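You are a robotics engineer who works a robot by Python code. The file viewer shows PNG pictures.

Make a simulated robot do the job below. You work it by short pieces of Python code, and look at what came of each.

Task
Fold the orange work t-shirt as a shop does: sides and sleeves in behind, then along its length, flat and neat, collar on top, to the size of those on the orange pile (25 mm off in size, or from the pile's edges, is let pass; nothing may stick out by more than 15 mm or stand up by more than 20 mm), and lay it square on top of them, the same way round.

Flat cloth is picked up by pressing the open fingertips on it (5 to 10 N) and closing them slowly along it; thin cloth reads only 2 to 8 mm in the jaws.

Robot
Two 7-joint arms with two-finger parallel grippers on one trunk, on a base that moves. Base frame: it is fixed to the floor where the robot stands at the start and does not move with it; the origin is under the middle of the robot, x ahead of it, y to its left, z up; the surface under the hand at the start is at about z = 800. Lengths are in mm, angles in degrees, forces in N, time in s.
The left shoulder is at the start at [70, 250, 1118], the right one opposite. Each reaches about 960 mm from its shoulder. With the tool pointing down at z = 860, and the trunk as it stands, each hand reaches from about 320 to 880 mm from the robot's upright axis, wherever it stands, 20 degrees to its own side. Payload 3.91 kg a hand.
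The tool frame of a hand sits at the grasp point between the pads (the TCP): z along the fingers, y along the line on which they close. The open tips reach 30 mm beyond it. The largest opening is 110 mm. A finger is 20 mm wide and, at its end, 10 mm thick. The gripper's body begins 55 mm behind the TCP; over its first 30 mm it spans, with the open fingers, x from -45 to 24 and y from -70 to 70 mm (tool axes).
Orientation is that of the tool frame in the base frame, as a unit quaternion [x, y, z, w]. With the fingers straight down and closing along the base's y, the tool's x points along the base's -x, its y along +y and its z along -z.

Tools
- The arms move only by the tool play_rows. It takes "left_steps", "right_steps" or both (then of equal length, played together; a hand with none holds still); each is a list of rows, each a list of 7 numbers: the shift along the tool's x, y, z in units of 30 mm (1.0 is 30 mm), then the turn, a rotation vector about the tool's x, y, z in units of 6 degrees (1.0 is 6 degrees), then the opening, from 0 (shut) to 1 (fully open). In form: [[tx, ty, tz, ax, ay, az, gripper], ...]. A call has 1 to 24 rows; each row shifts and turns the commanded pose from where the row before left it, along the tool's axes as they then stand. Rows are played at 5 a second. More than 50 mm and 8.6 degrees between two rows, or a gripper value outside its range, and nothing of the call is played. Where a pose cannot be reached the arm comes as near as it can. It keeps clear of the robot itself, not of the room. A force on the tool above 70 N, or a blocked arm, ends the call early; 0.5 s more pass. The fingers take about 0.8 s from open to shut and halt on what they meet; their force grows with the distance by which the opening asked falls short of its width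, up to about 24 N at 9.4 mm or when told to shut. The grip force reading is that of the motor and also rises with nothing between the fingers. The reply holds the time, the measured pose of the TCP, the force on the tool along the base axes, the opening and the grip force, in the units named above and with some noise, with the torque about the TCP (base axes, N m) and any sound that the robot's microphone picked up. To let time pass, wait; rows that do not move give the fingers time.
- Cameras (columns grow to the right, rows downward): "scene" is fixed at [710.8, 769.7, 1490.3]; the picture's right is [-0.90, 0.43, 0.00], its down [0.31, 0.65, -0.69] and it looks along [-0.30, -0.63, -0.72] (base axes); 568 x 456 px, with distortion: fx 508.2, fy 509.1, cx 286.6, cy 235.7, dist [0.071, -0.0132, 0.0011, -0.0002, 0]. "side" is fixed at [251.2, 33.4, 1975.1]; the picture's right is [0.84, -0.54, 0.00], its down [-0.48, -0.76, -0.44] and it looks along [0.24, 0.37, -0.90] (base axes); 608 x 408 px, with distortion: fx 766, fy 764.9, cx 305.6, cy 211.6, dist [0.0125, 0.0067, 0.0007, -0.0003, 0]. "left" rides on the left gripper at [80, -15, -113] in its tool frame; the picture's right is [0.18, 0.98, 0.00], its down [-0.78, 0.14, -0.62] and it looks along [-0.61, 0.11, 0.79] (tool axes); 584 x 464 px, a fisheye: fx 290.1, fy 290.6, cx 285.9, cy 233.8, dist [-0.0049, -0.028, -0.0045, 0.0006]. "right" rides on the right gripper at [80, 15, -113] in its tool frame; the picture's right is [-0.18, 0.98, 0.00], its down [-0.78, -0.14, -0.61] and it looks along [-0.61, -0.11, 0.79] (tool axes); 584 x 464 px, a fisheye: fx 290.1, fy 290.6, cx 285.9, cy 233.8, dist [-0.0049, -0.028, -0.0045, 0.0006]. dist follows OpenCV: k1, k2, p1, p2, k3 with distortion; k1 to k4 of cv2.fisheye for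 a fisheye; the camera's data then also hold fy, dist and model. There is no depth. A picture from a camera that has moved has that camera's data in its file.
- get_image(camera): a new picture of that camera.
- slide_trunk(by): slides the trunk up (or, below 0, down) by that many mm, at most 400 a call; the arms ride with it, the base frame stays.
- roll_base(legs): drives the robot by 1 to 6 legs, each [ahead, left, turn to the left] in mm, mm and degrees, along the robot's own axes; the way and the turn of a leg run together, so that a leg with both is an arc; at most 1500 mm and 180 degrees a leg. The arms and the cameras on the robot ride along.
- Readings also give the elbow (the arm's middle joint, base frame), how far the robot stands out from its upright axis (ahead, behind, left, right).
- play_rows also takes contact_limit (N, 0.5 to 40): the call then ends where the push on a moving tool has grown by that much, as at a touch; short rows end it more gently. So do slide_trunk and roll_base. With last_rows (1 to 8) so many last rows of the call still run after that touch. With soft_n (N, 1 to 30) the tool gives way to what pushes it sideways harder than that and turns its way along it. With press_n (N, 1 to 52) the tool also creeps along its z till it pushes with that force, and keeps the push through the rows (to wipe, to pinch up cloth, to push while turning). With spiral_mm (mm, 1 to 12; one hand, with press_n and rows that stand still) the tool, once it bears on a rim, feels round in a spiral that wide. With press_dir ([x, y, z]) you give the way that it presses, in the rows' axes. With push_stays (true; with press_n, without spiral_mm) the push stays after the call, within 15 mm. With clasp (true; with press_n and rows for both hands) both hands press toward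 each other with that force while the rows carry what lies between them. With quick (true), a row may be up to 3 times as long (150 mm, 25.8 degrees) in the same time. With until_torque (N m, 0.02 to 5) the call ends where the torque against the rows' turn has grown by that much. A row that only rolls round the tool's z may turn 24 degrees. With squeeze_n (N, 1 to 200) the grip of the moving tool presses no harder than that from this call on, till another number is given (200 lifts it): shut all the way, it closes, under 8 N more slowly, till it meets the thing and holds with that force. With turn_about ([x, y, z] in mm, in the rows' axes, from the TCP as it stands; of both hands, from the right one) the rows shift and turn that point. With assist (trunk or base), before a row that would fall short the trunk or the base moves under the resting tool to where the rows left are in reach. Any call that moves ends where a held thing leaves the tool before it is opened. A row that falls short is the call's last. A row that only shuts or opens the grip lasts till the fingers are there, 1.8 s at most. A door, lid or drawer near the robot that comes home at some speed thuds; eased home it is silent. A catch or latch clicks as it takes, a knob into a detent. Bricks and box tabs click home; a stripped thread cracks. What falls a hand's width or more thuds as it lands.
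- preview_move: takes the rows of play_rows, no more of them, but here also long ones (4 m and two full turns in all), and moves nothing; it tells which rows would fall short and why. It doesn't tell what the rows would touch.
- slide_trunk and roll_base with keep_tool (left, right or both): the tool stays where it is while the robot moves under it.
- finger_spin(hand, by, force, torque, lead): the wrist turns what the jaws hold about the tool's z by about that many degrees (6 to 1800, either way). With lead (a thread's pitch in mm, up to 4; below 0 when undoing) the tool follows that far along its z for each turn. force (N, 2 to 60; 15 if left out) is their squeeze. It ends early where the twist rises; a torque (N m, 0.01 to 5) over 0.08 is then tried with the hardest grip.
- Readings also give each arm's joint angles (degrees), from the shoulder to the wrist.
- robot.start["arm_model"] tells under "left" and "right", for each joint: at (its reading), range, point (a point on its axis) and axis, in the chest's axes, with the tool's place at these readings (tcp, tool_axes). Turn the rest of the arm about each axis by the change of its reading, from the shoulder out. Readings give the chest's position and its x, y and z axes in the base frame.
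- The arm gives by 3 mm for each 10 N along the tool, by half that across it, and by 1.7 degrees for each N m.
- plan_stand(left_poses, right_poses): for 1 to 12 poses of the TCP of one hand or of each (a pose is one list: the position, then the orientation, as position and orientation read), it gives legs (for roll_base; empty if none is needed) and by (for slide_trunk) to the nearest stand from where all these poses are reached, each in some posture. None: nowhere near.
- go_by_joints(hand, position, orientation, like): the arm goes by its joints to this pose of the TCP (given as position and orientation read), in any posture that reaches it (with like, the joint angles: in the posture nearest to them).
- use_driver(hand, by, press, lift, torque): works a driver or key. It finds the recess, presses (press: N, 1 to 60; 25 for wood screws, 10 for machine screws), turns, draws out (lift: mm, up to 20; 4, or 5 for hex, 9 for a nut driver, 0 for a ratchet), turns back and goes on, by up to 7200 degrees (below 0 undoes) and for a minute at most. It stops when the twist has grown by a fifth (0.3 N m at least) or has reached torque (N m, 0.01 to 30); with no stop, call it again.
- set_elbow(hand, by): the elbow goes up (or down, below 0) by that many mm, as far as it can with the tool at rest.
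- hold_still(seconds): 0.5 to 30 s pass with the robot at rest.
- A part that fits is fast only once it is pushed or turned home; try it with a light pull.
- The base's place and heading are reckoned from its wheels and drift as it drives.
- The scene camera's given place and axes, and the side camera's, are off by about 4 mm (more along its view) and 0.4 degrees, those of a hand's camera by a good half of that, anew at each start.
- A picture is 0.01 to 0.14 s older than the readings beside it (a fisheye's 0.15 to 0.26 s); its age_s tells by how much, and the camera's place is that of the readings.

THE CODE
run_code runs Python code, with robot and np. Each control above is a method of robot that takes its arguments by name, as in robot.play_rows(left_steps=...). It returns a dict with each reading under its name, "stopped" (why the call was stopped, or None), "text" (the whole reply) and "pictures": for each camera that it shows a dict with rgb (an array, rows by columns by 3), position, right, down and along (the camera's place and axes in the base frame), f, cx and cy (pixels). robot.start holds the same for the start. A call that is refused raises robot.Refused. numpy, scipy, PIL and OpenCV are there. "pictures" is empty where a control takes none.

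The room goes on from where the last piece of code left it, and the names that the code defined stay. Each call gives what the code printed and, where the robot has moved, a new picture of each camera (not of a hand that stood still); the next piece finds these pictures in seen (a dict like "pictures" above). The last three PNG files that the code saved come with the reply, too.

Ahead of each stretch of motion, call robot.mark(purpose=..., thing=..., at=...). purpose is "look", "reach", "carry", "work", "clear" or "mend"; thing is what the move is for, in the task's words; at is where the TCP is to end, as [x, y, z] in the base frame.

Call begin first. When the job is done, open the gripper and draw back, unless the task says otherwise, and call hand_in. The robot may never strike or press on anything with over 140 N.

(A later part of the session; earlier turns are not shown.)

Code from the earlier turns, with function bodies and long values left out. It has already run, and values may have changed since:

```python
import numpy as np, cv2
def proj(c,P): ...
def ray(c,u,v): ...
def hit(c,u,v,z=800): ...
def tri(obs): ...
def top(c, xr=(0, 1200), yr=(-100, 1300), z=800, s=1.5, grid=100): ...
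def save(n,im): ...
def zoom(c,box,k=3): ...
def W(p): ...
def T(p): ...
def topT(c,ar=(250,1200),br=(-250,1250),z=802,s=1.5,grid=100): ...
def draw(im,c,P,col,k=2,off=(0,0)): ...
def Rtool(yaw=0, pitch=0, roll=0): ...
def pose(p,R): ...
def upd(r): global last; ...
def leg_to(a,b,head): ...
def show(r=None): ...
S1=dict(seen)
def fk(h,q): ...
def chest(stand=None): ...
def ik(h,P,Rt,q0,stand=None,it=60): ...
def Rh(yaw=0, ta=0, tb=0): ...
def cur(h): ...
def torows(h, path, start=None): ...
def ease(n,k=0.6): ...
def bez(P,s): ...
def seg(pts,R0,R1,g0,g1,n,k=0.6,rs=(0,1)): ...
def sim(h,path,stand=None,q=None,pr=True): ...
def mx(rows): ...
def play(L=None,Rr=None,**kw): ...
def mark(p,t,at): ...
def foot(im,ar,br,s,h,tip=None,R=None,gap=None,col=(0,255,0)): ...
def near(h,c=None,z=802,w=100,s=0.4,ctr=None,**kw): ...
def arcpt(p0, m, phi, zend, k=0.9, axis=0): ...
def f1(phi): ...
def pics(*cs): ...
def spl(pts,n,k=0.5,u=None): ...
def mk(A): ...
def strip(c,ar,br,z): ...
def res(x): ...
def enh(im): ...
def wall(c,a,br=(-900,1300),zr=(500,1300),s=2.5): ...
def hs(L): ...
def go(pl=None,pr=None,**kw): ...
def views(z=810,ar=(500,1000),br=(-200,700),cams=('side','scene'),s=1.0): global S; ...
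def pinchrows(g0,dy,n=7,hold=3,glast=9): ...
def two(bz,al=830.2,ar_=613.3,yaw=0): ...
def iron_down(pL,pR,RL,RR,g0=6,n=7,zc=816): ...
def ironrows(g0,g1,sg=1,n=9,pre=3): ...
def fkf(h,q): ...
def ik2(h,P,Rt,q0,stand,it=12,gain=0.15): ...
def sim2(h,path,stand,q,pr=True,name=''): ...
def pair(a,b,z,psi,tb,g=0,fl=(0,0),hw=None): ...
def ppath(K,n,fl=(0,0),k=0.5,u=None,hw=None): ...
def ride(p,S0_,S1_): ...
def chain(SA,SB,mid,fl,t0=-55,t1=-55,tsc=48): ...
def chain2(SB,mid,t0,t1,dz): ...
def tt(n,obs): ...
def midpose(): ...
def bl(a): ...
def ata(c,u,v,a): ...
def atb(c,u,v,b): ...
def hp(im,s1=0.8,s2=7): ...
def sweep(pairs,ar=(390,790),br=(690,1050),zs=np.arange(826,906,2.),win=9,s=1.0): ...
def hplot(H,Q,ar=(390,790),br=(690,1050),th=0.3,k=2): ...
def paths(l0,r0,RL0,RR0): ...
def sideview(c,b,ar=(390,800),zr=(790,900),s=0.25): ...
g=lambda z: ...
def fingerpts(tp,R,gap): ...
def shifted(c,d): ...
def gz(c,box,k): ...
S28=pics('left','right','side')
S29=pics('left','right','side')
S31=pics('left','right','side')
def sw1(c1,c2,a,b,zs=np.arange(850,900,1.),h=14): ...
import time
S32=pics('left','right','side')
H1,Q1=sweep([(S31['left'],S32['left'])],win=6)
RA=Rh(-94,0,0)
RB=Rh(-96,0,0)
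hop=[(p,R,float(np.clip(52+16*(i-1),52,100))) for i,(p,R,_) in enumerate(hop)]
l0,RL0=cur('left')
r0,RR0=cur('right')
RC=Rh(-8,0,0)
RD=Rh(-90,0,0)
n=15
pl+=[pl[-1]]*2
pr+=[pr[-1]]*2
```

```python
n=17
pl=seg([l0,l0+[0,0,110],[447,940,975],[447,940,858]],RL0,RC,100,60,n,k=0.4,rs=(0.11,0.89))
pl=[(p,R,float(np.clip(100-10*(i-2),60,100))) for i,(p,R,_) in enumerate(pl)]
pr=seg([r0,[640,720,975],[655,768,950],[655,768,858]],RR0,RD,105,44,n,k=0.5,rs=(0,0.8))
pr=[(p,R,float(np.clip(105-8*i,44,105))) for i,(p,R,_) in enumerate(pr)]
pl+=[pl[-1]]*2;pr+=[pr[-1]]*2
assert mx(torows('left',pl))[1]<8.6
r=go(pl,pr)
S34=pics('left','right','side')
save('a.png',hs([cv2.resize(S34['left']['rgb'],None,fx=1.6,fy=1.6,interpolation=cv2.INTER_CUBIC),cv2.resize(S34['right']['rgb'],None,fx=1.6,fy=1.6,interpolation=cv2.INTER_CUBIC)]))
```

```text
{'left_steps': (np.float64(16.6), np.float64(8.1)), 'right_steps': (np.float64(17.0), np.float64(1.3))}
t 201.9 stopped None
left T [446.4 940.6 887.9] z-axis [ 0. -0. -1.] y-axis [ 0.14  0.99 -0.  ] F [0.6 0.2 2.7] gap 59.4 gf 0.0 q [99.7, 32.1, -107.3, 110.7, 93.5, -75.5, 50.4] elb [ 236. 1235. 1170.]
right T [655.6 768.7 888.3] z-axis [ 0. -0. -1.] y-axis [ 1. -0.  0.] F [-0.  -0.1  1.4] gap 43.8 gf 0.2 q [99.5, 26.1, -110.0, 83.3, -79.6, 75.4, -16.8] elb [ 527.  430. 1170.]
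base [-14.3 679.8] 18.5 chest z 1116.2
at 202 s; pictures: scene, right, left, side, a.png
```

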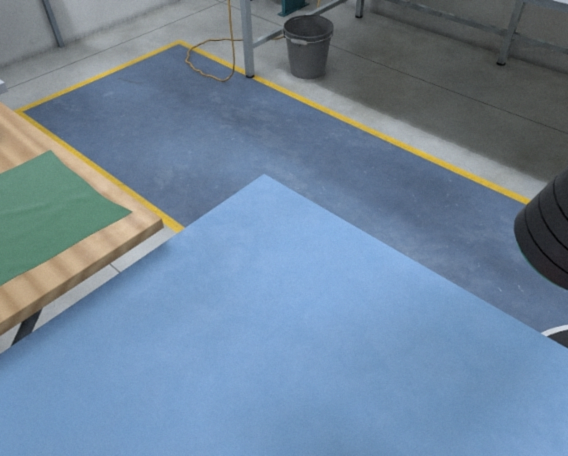

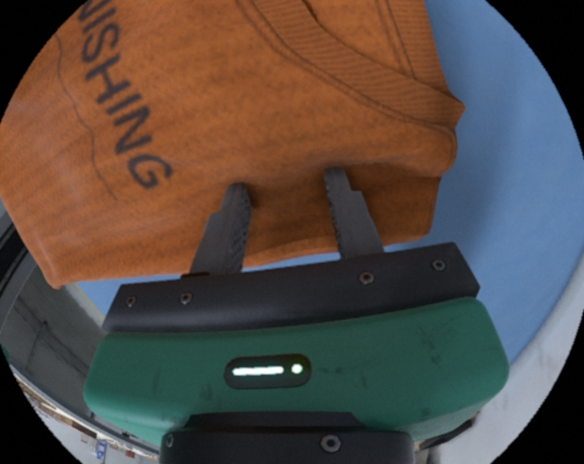

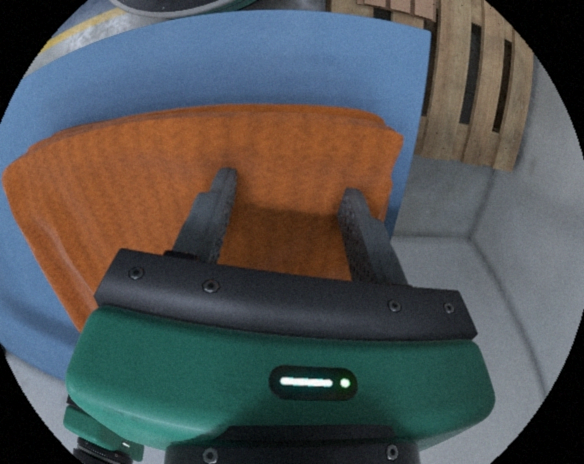

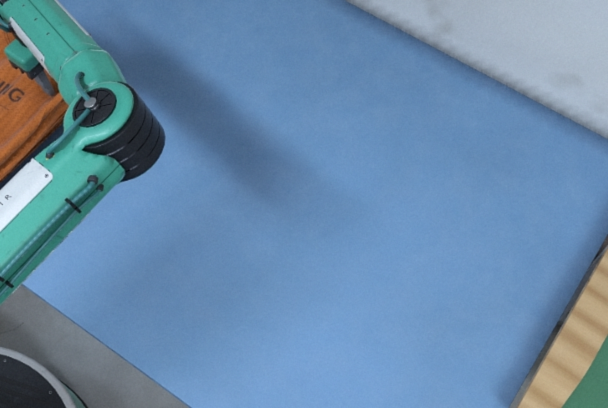

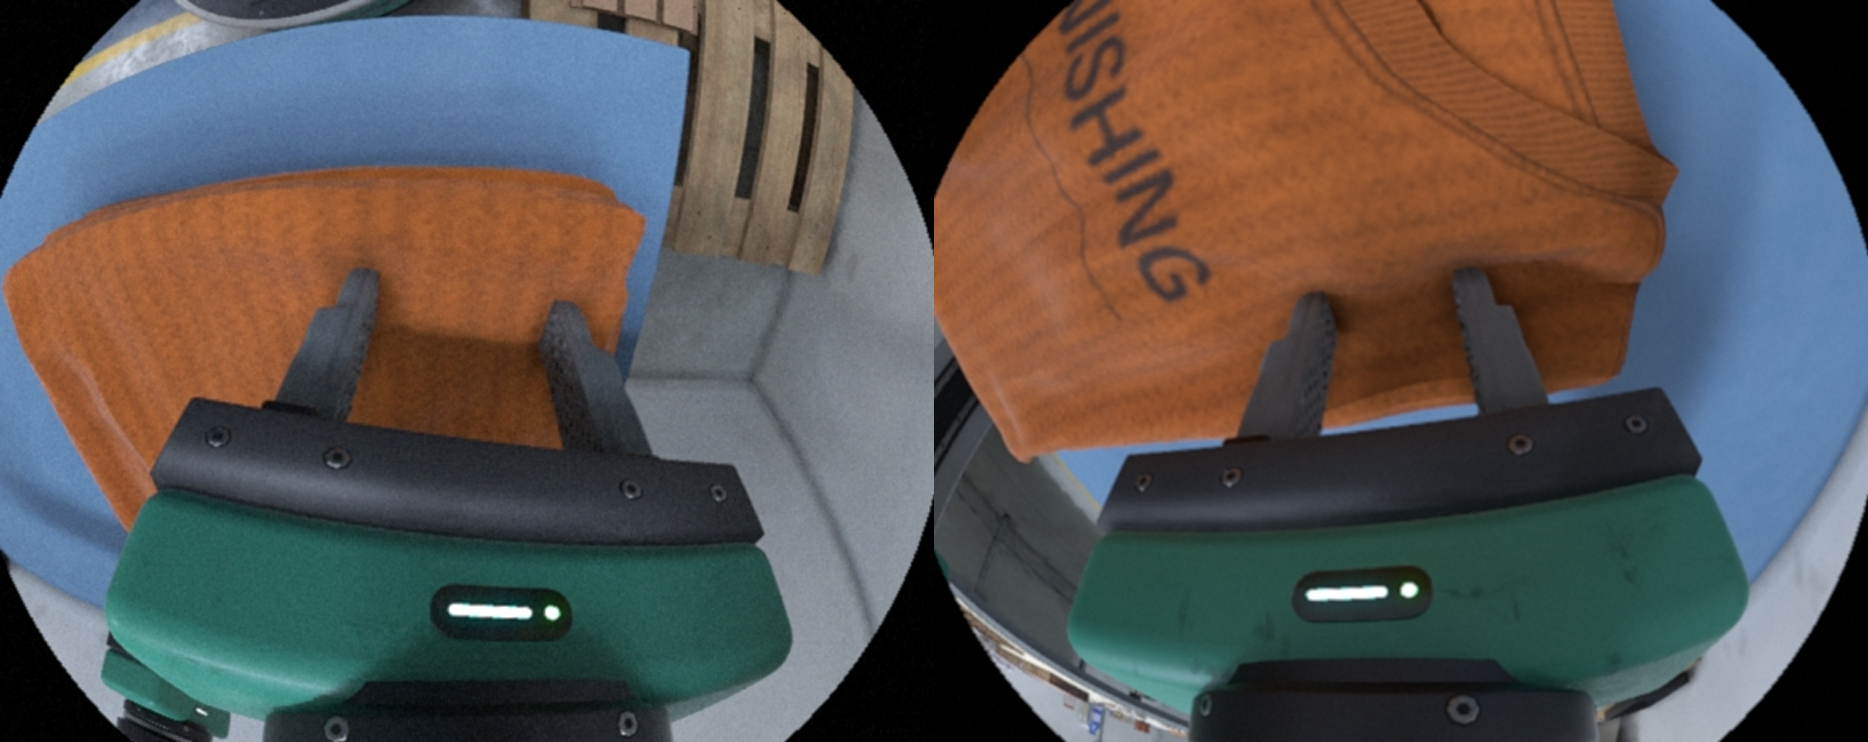

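```python
mark('clear','orange work t-shirt',[490,925,1030])
l0,RL0=cur('left');r0,RR0=cur('right')
pl=seg([l0,l0+[0,0,90],[465,945,1000],[495,925,1000]],RL0,Rh(-8,6,0),60,110,8,rs=(0.3,1))
pl=[(p,R,float(np.clip(60+12*(i-2),60,110))) for i,(p,R,_) in enumerate(pl)]
pr=seg([r0,r0+[0,0,90],[650,720,975],[625,660,975]],RR0,Rh(-90,0,4),44,110,8,rs=(0.3,1))
pr=[(p,R,float(np.clip(44+15*(i-2),44,110))) for i,(p,R,_) in enumerate(pr)]
r=go(pl,pr)
S35=pics('left','right','side')
save('a.png',hs([cv2.resize(S35['left']['rgb'],None,fx=1.6,fy=1.6,interpolation=cv2.INTER_CUBIC),cv2.resize(S35['right']['rgb'],None,fx=1.6,fy=1.6,interpolation=cv2.INTER_CUBIC)]))
save('c.png',hs([topT(S35[c],(370,830),(660,1080),858,0.7,50) for c in ('side','left','right')]))
```

```text
{'left_steps': (np.float64(30.8), np.float64(1.4)), 'right_steps': (np.float64(28.2), np.float64(1.0))}
t 204.6 stopped None
left T [ 491.7  924.3 1030. ] z-axis [ 0.11  0.   -0.99] y-axis [0.14 0.99 0.01] F [-0.  -0.1 -0.2] gap 108.3 gf 0.1 q [110.3, 28.8, -99.5, 104.1, 102.1, -82.8, 47.1] elb [ 237. 1213. 1239.]
right T [ 626.1  657.8 1004.8] z-axis [-0.    0.07 -1.  ] y-axis [ 1. -0. -0.] F [-0.  -0.3 -0.3] gap 109.8 gf 0.0 q [111.2, 44.6, -107.1, 99.6, -74.3, 81.9, -19.1] elb [ 483.  300. 1220.]
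base [-14.3 679.8] 18.5 chest z 1117.0
at 205 s; pictures: scene, right, left, side, a.png, c.png
```

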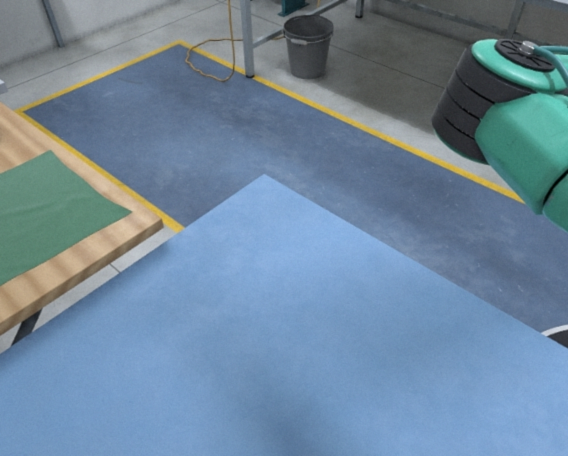

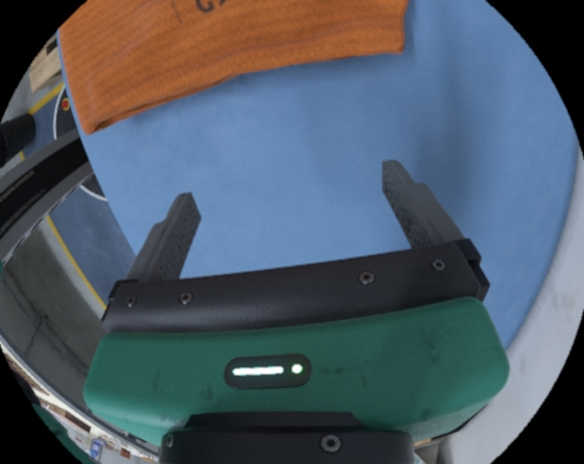

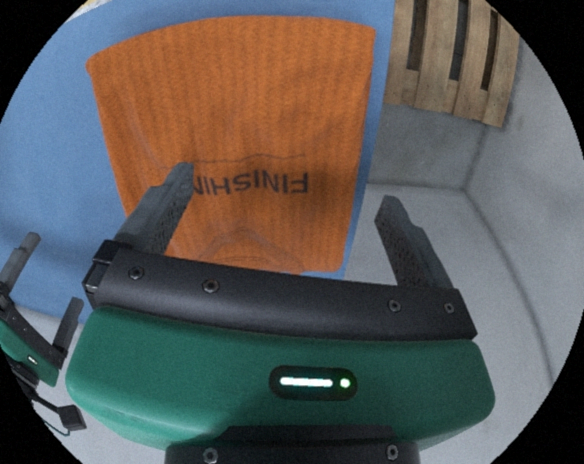

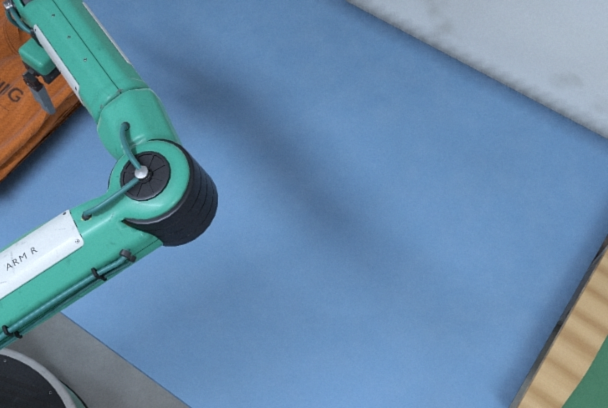

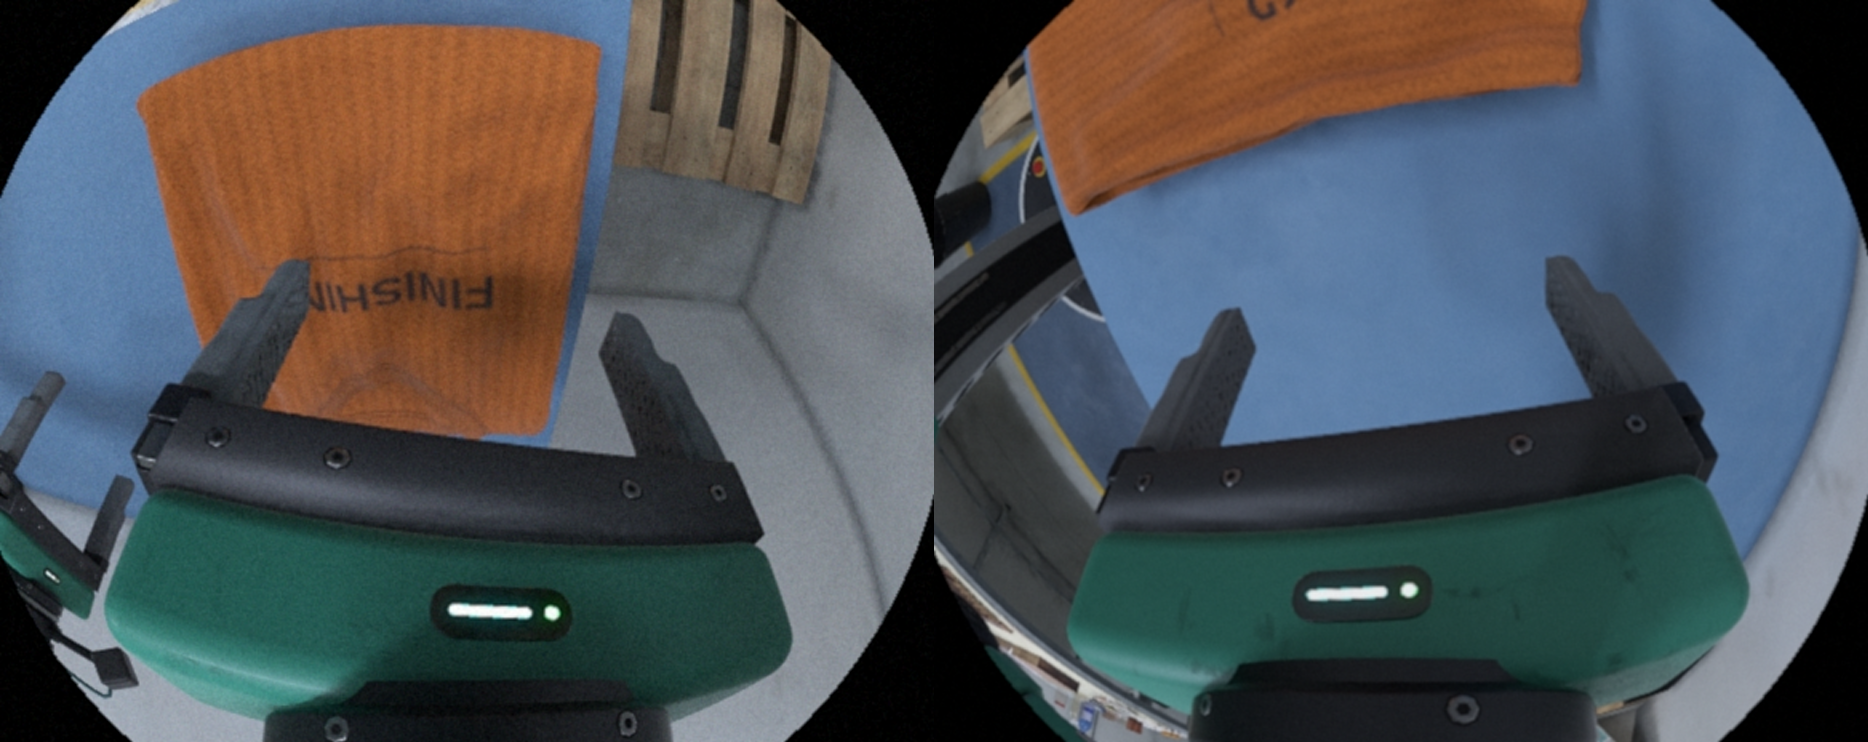

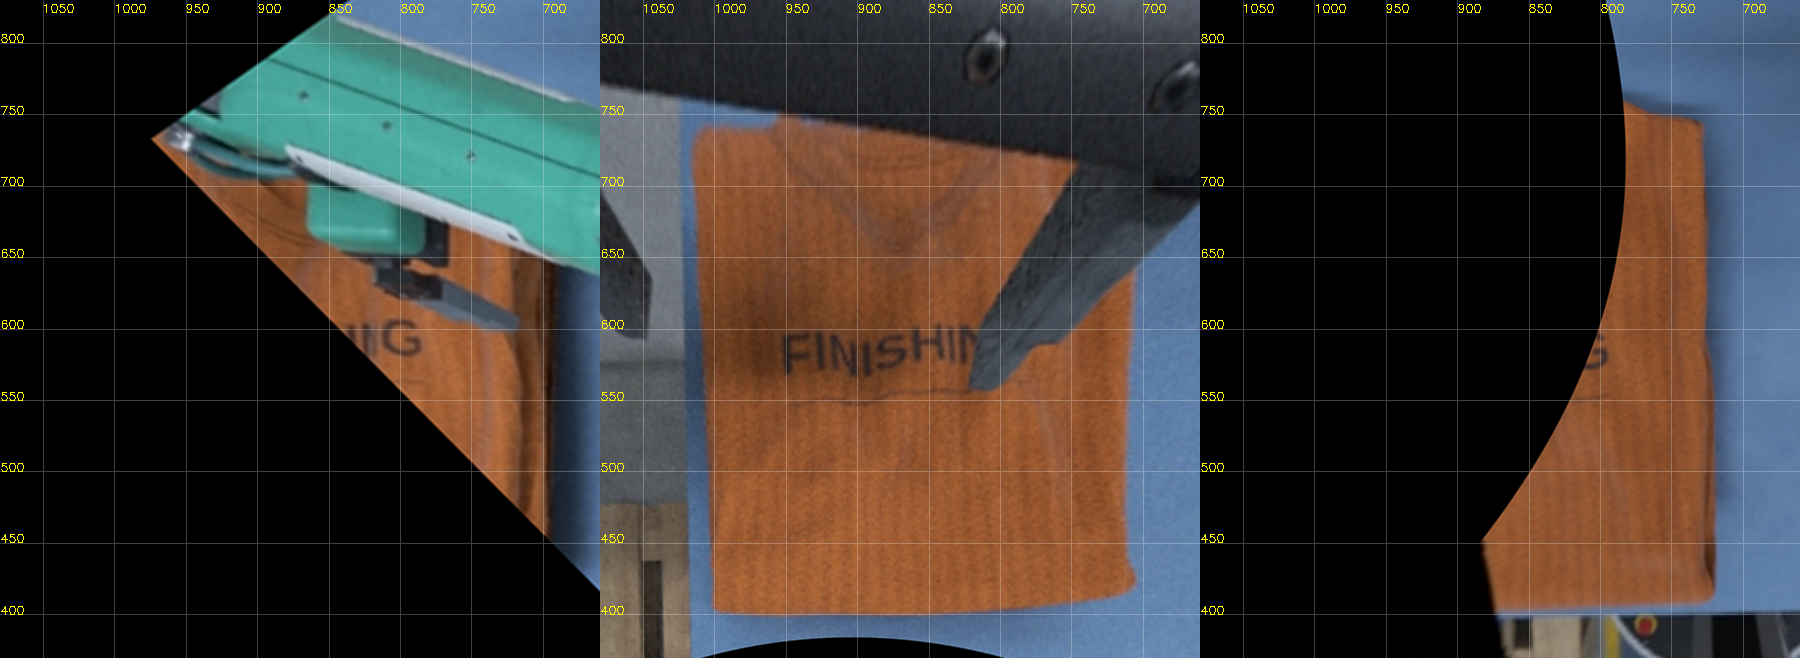

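```python
mark('clear','orange work t-shirt',[480,830,1075])
l0,RL0=cur('left');r0,RR0=cur('right')
pl=seg([l0,[482,830,1045]],RL0,Rh(-8,8,0),110,110,7)
pr=seg([r0,[580,570,1000],[470,500,1010]],RR0,Rh(-80,0,4),110,110,7)
r=go(pl,pr)
S36=pics('left','right','side')
save('a.png',hs([cv2.resize(S36['left']['rgb'],None,fx=1.6,fy=1.6,interpolation=cv2.INTER_CUBIC),gz(S36['side'],(0,0,160,200),3.72),gz(S1['side'],(0,0,160,200),3.72)]))
H1,Q1=sweep([(S35['left'],S36['left'])],win=7)
save('h.png',hs([hplot(H1,Q1),topT(S36['left'],(390,790),(690,1050),866,0.5,50)]))
m=Q1>0.55;print(np.percentile(H1[m],[5,25,50,75,95,99]))
```

```text
{'left_steps': (np.float64(20.1), np.float64(0.4)), 'right_steps': (np.float64(43.1), np.float64(2.0))}
t 206.6 stopped None
left T [ 478.8  830.1 1074.1] z-axis [ 0.14 -0.   -0.99] y-axis [0.14 0.99 0.02] F [ 0.1  0.2 -0.1] gap 108.3 gf 0.0 q [114.3, 18.7, -95.7, 103.2, 105.7, -83.8, 56.8] elb [ 270. 1154. 1275.]
right T [ 469.9  497.1 1039.1] z-axis [ 0.    0.07 -1.  ] y-axis [0.98 0.17 0.01] F [-0.2 -0.2 -0.1] gap 109.8 gf 0.1 q [121.8, 75.7, -103.7, 131.7, -72.0, 93.5, -25.1] elb [ 351.  135. 1176.]
base [-14.4 679.9] 18.5 chest z 1117.3
[854. 862. 866. 870. 876. 880.]
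at 207 s; pictures: scene, right, left, side, h.png
```

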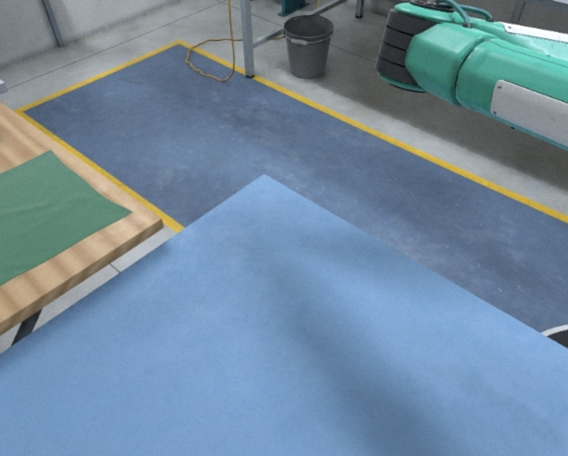

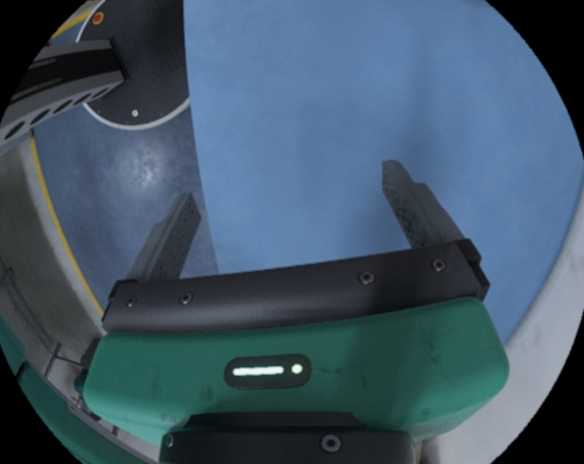

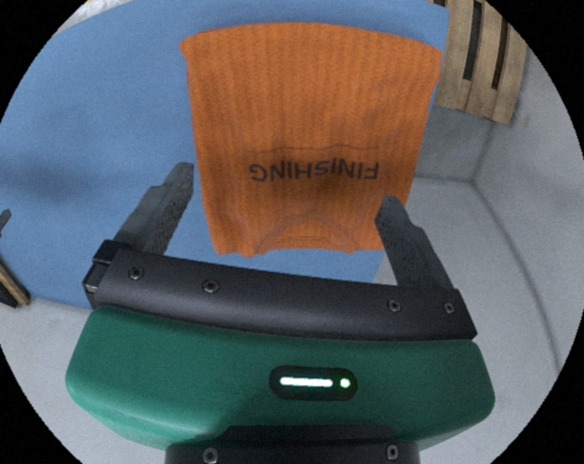

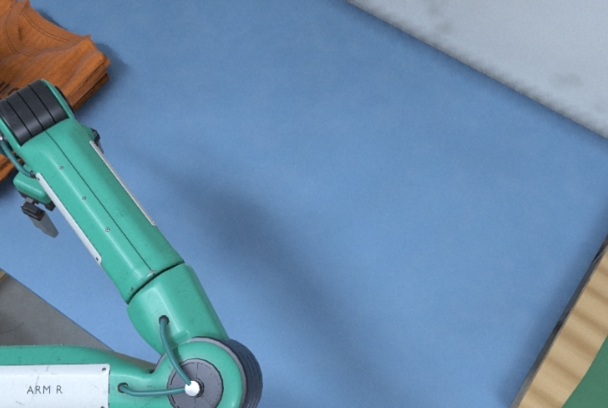

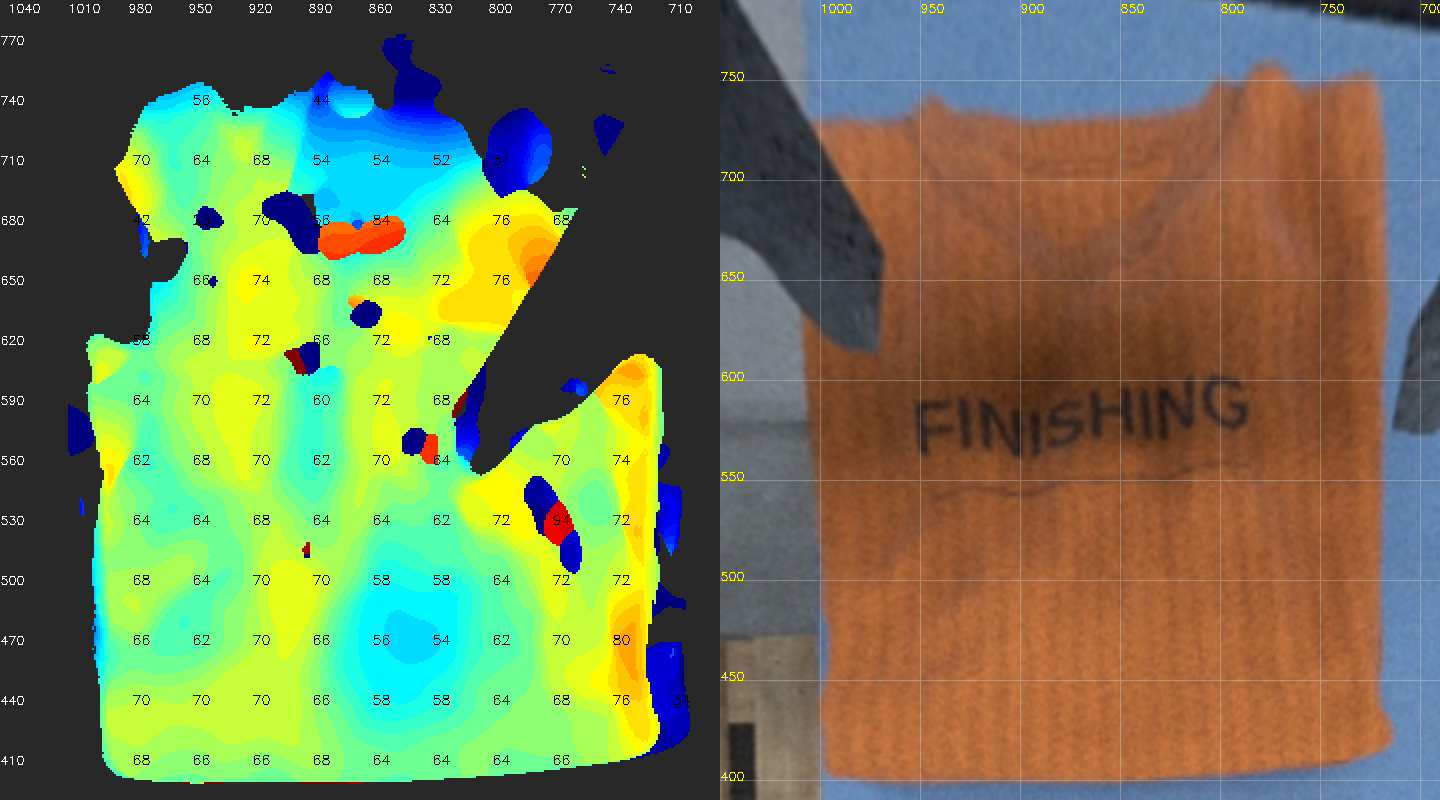

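```python
save('a.png',hs([gz(S36['side'],(0,0,130,125),7),gz(S1['side'],(0,0,130,125),7)]))
save('b.png',hs([gz(S36['left'],(180,150,420,280),5),gz(S35['right'],(290,0,430,130),5)]))
for (a,b) in ((660,775),(690,780),(720,778),(600,740),(470,740),(540,790),(450,800)):
    print((a,b),sw1(S36['left'],S35['left'],a,b,h=10),[sw1(S36['left'],shifted(S35['right'],[da,-4,0]),a,b,h=10) for da in (0,3,6,9)])
```

```text
(660, 775) (850, -1.0) [(876, 0.6), (874, 0.59), (872, 0.59), (871, 0.46)]
(690, 780) (873, 0.59) [(850, -1.0), (850, -0.16), (850, -0.19), (850, -0.17)]
(720, 778) (850, 0.49) [(850, 0.25), (850, 0.15), (850, 0.07), (850, -0.03)]
(600, 740) (878, 0.68) [(877, 0.77), (877, 0.72), (878, 0.74), (877, 0.79)]
(470, 740) (880, 0.85) [(876, 0.6), (878, 0.54), (876, 0.51), (878, 0.44)]
(540, 790) (874, 0.77) [(874, 0.7), (874, 0.63), (872, 0.54), (874, 0.54)]
(450, 800) (864, 0.83) [(862, 0.73), (864, 0.66), (863, 0.69), (863, 0.66)]
at 207 s; pictures: a.png, b.png
```

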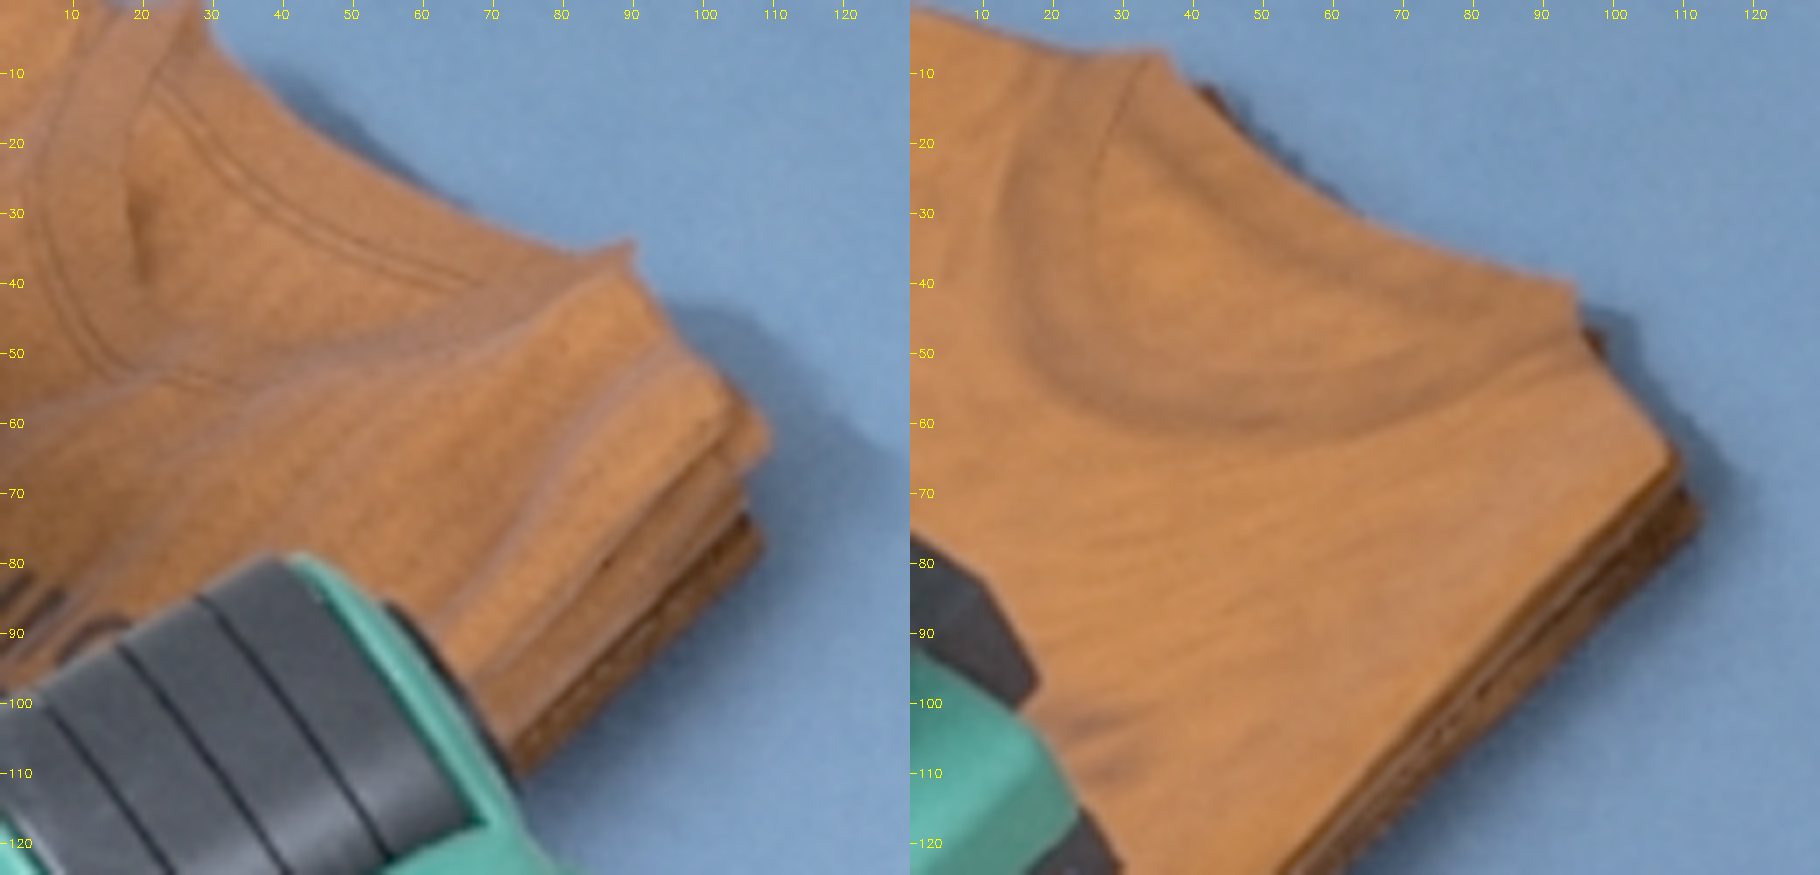

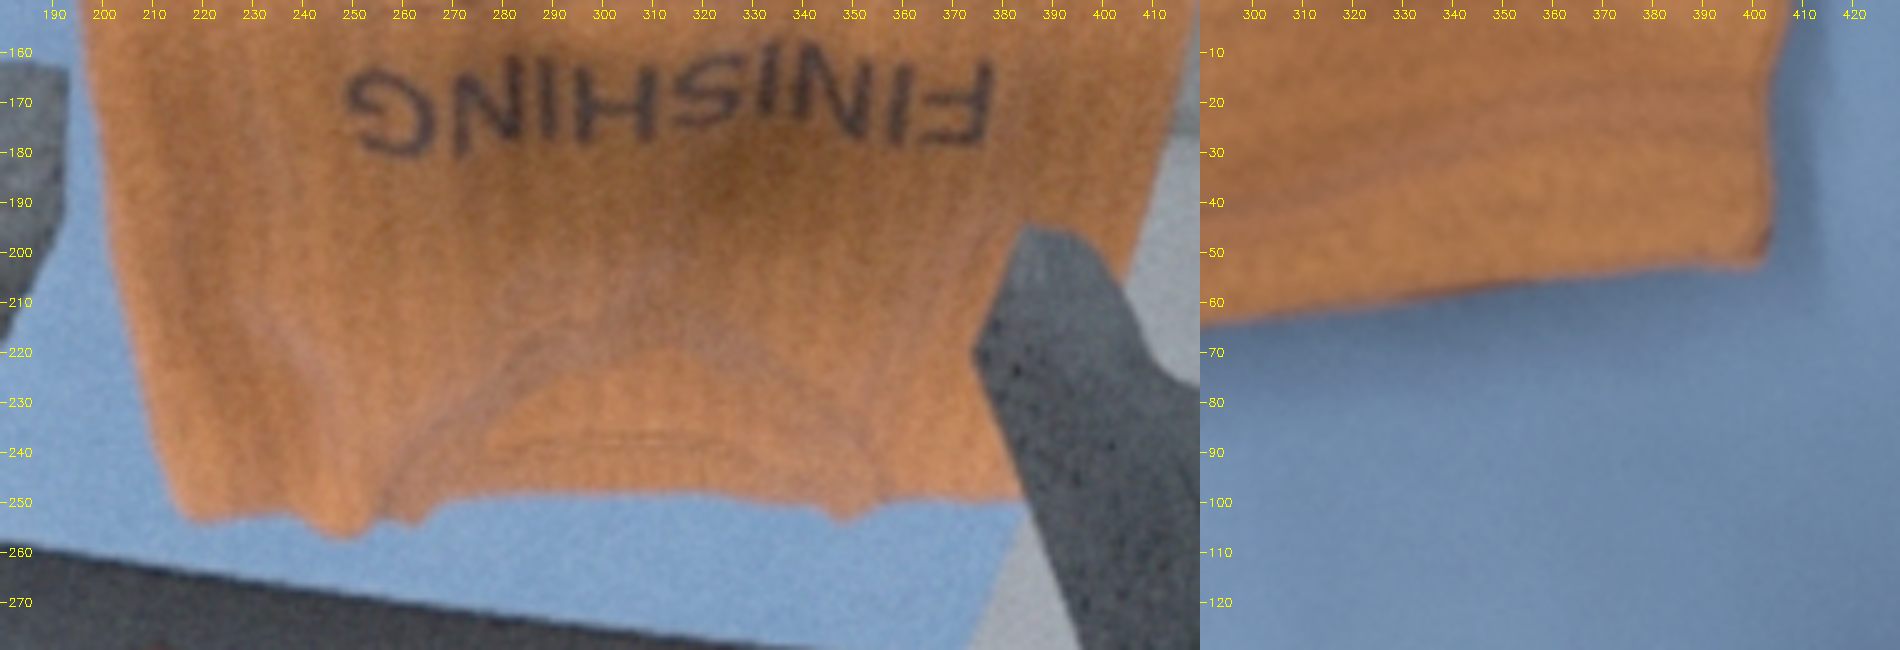

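Request:
hand_in()

```text
Handed in.
```

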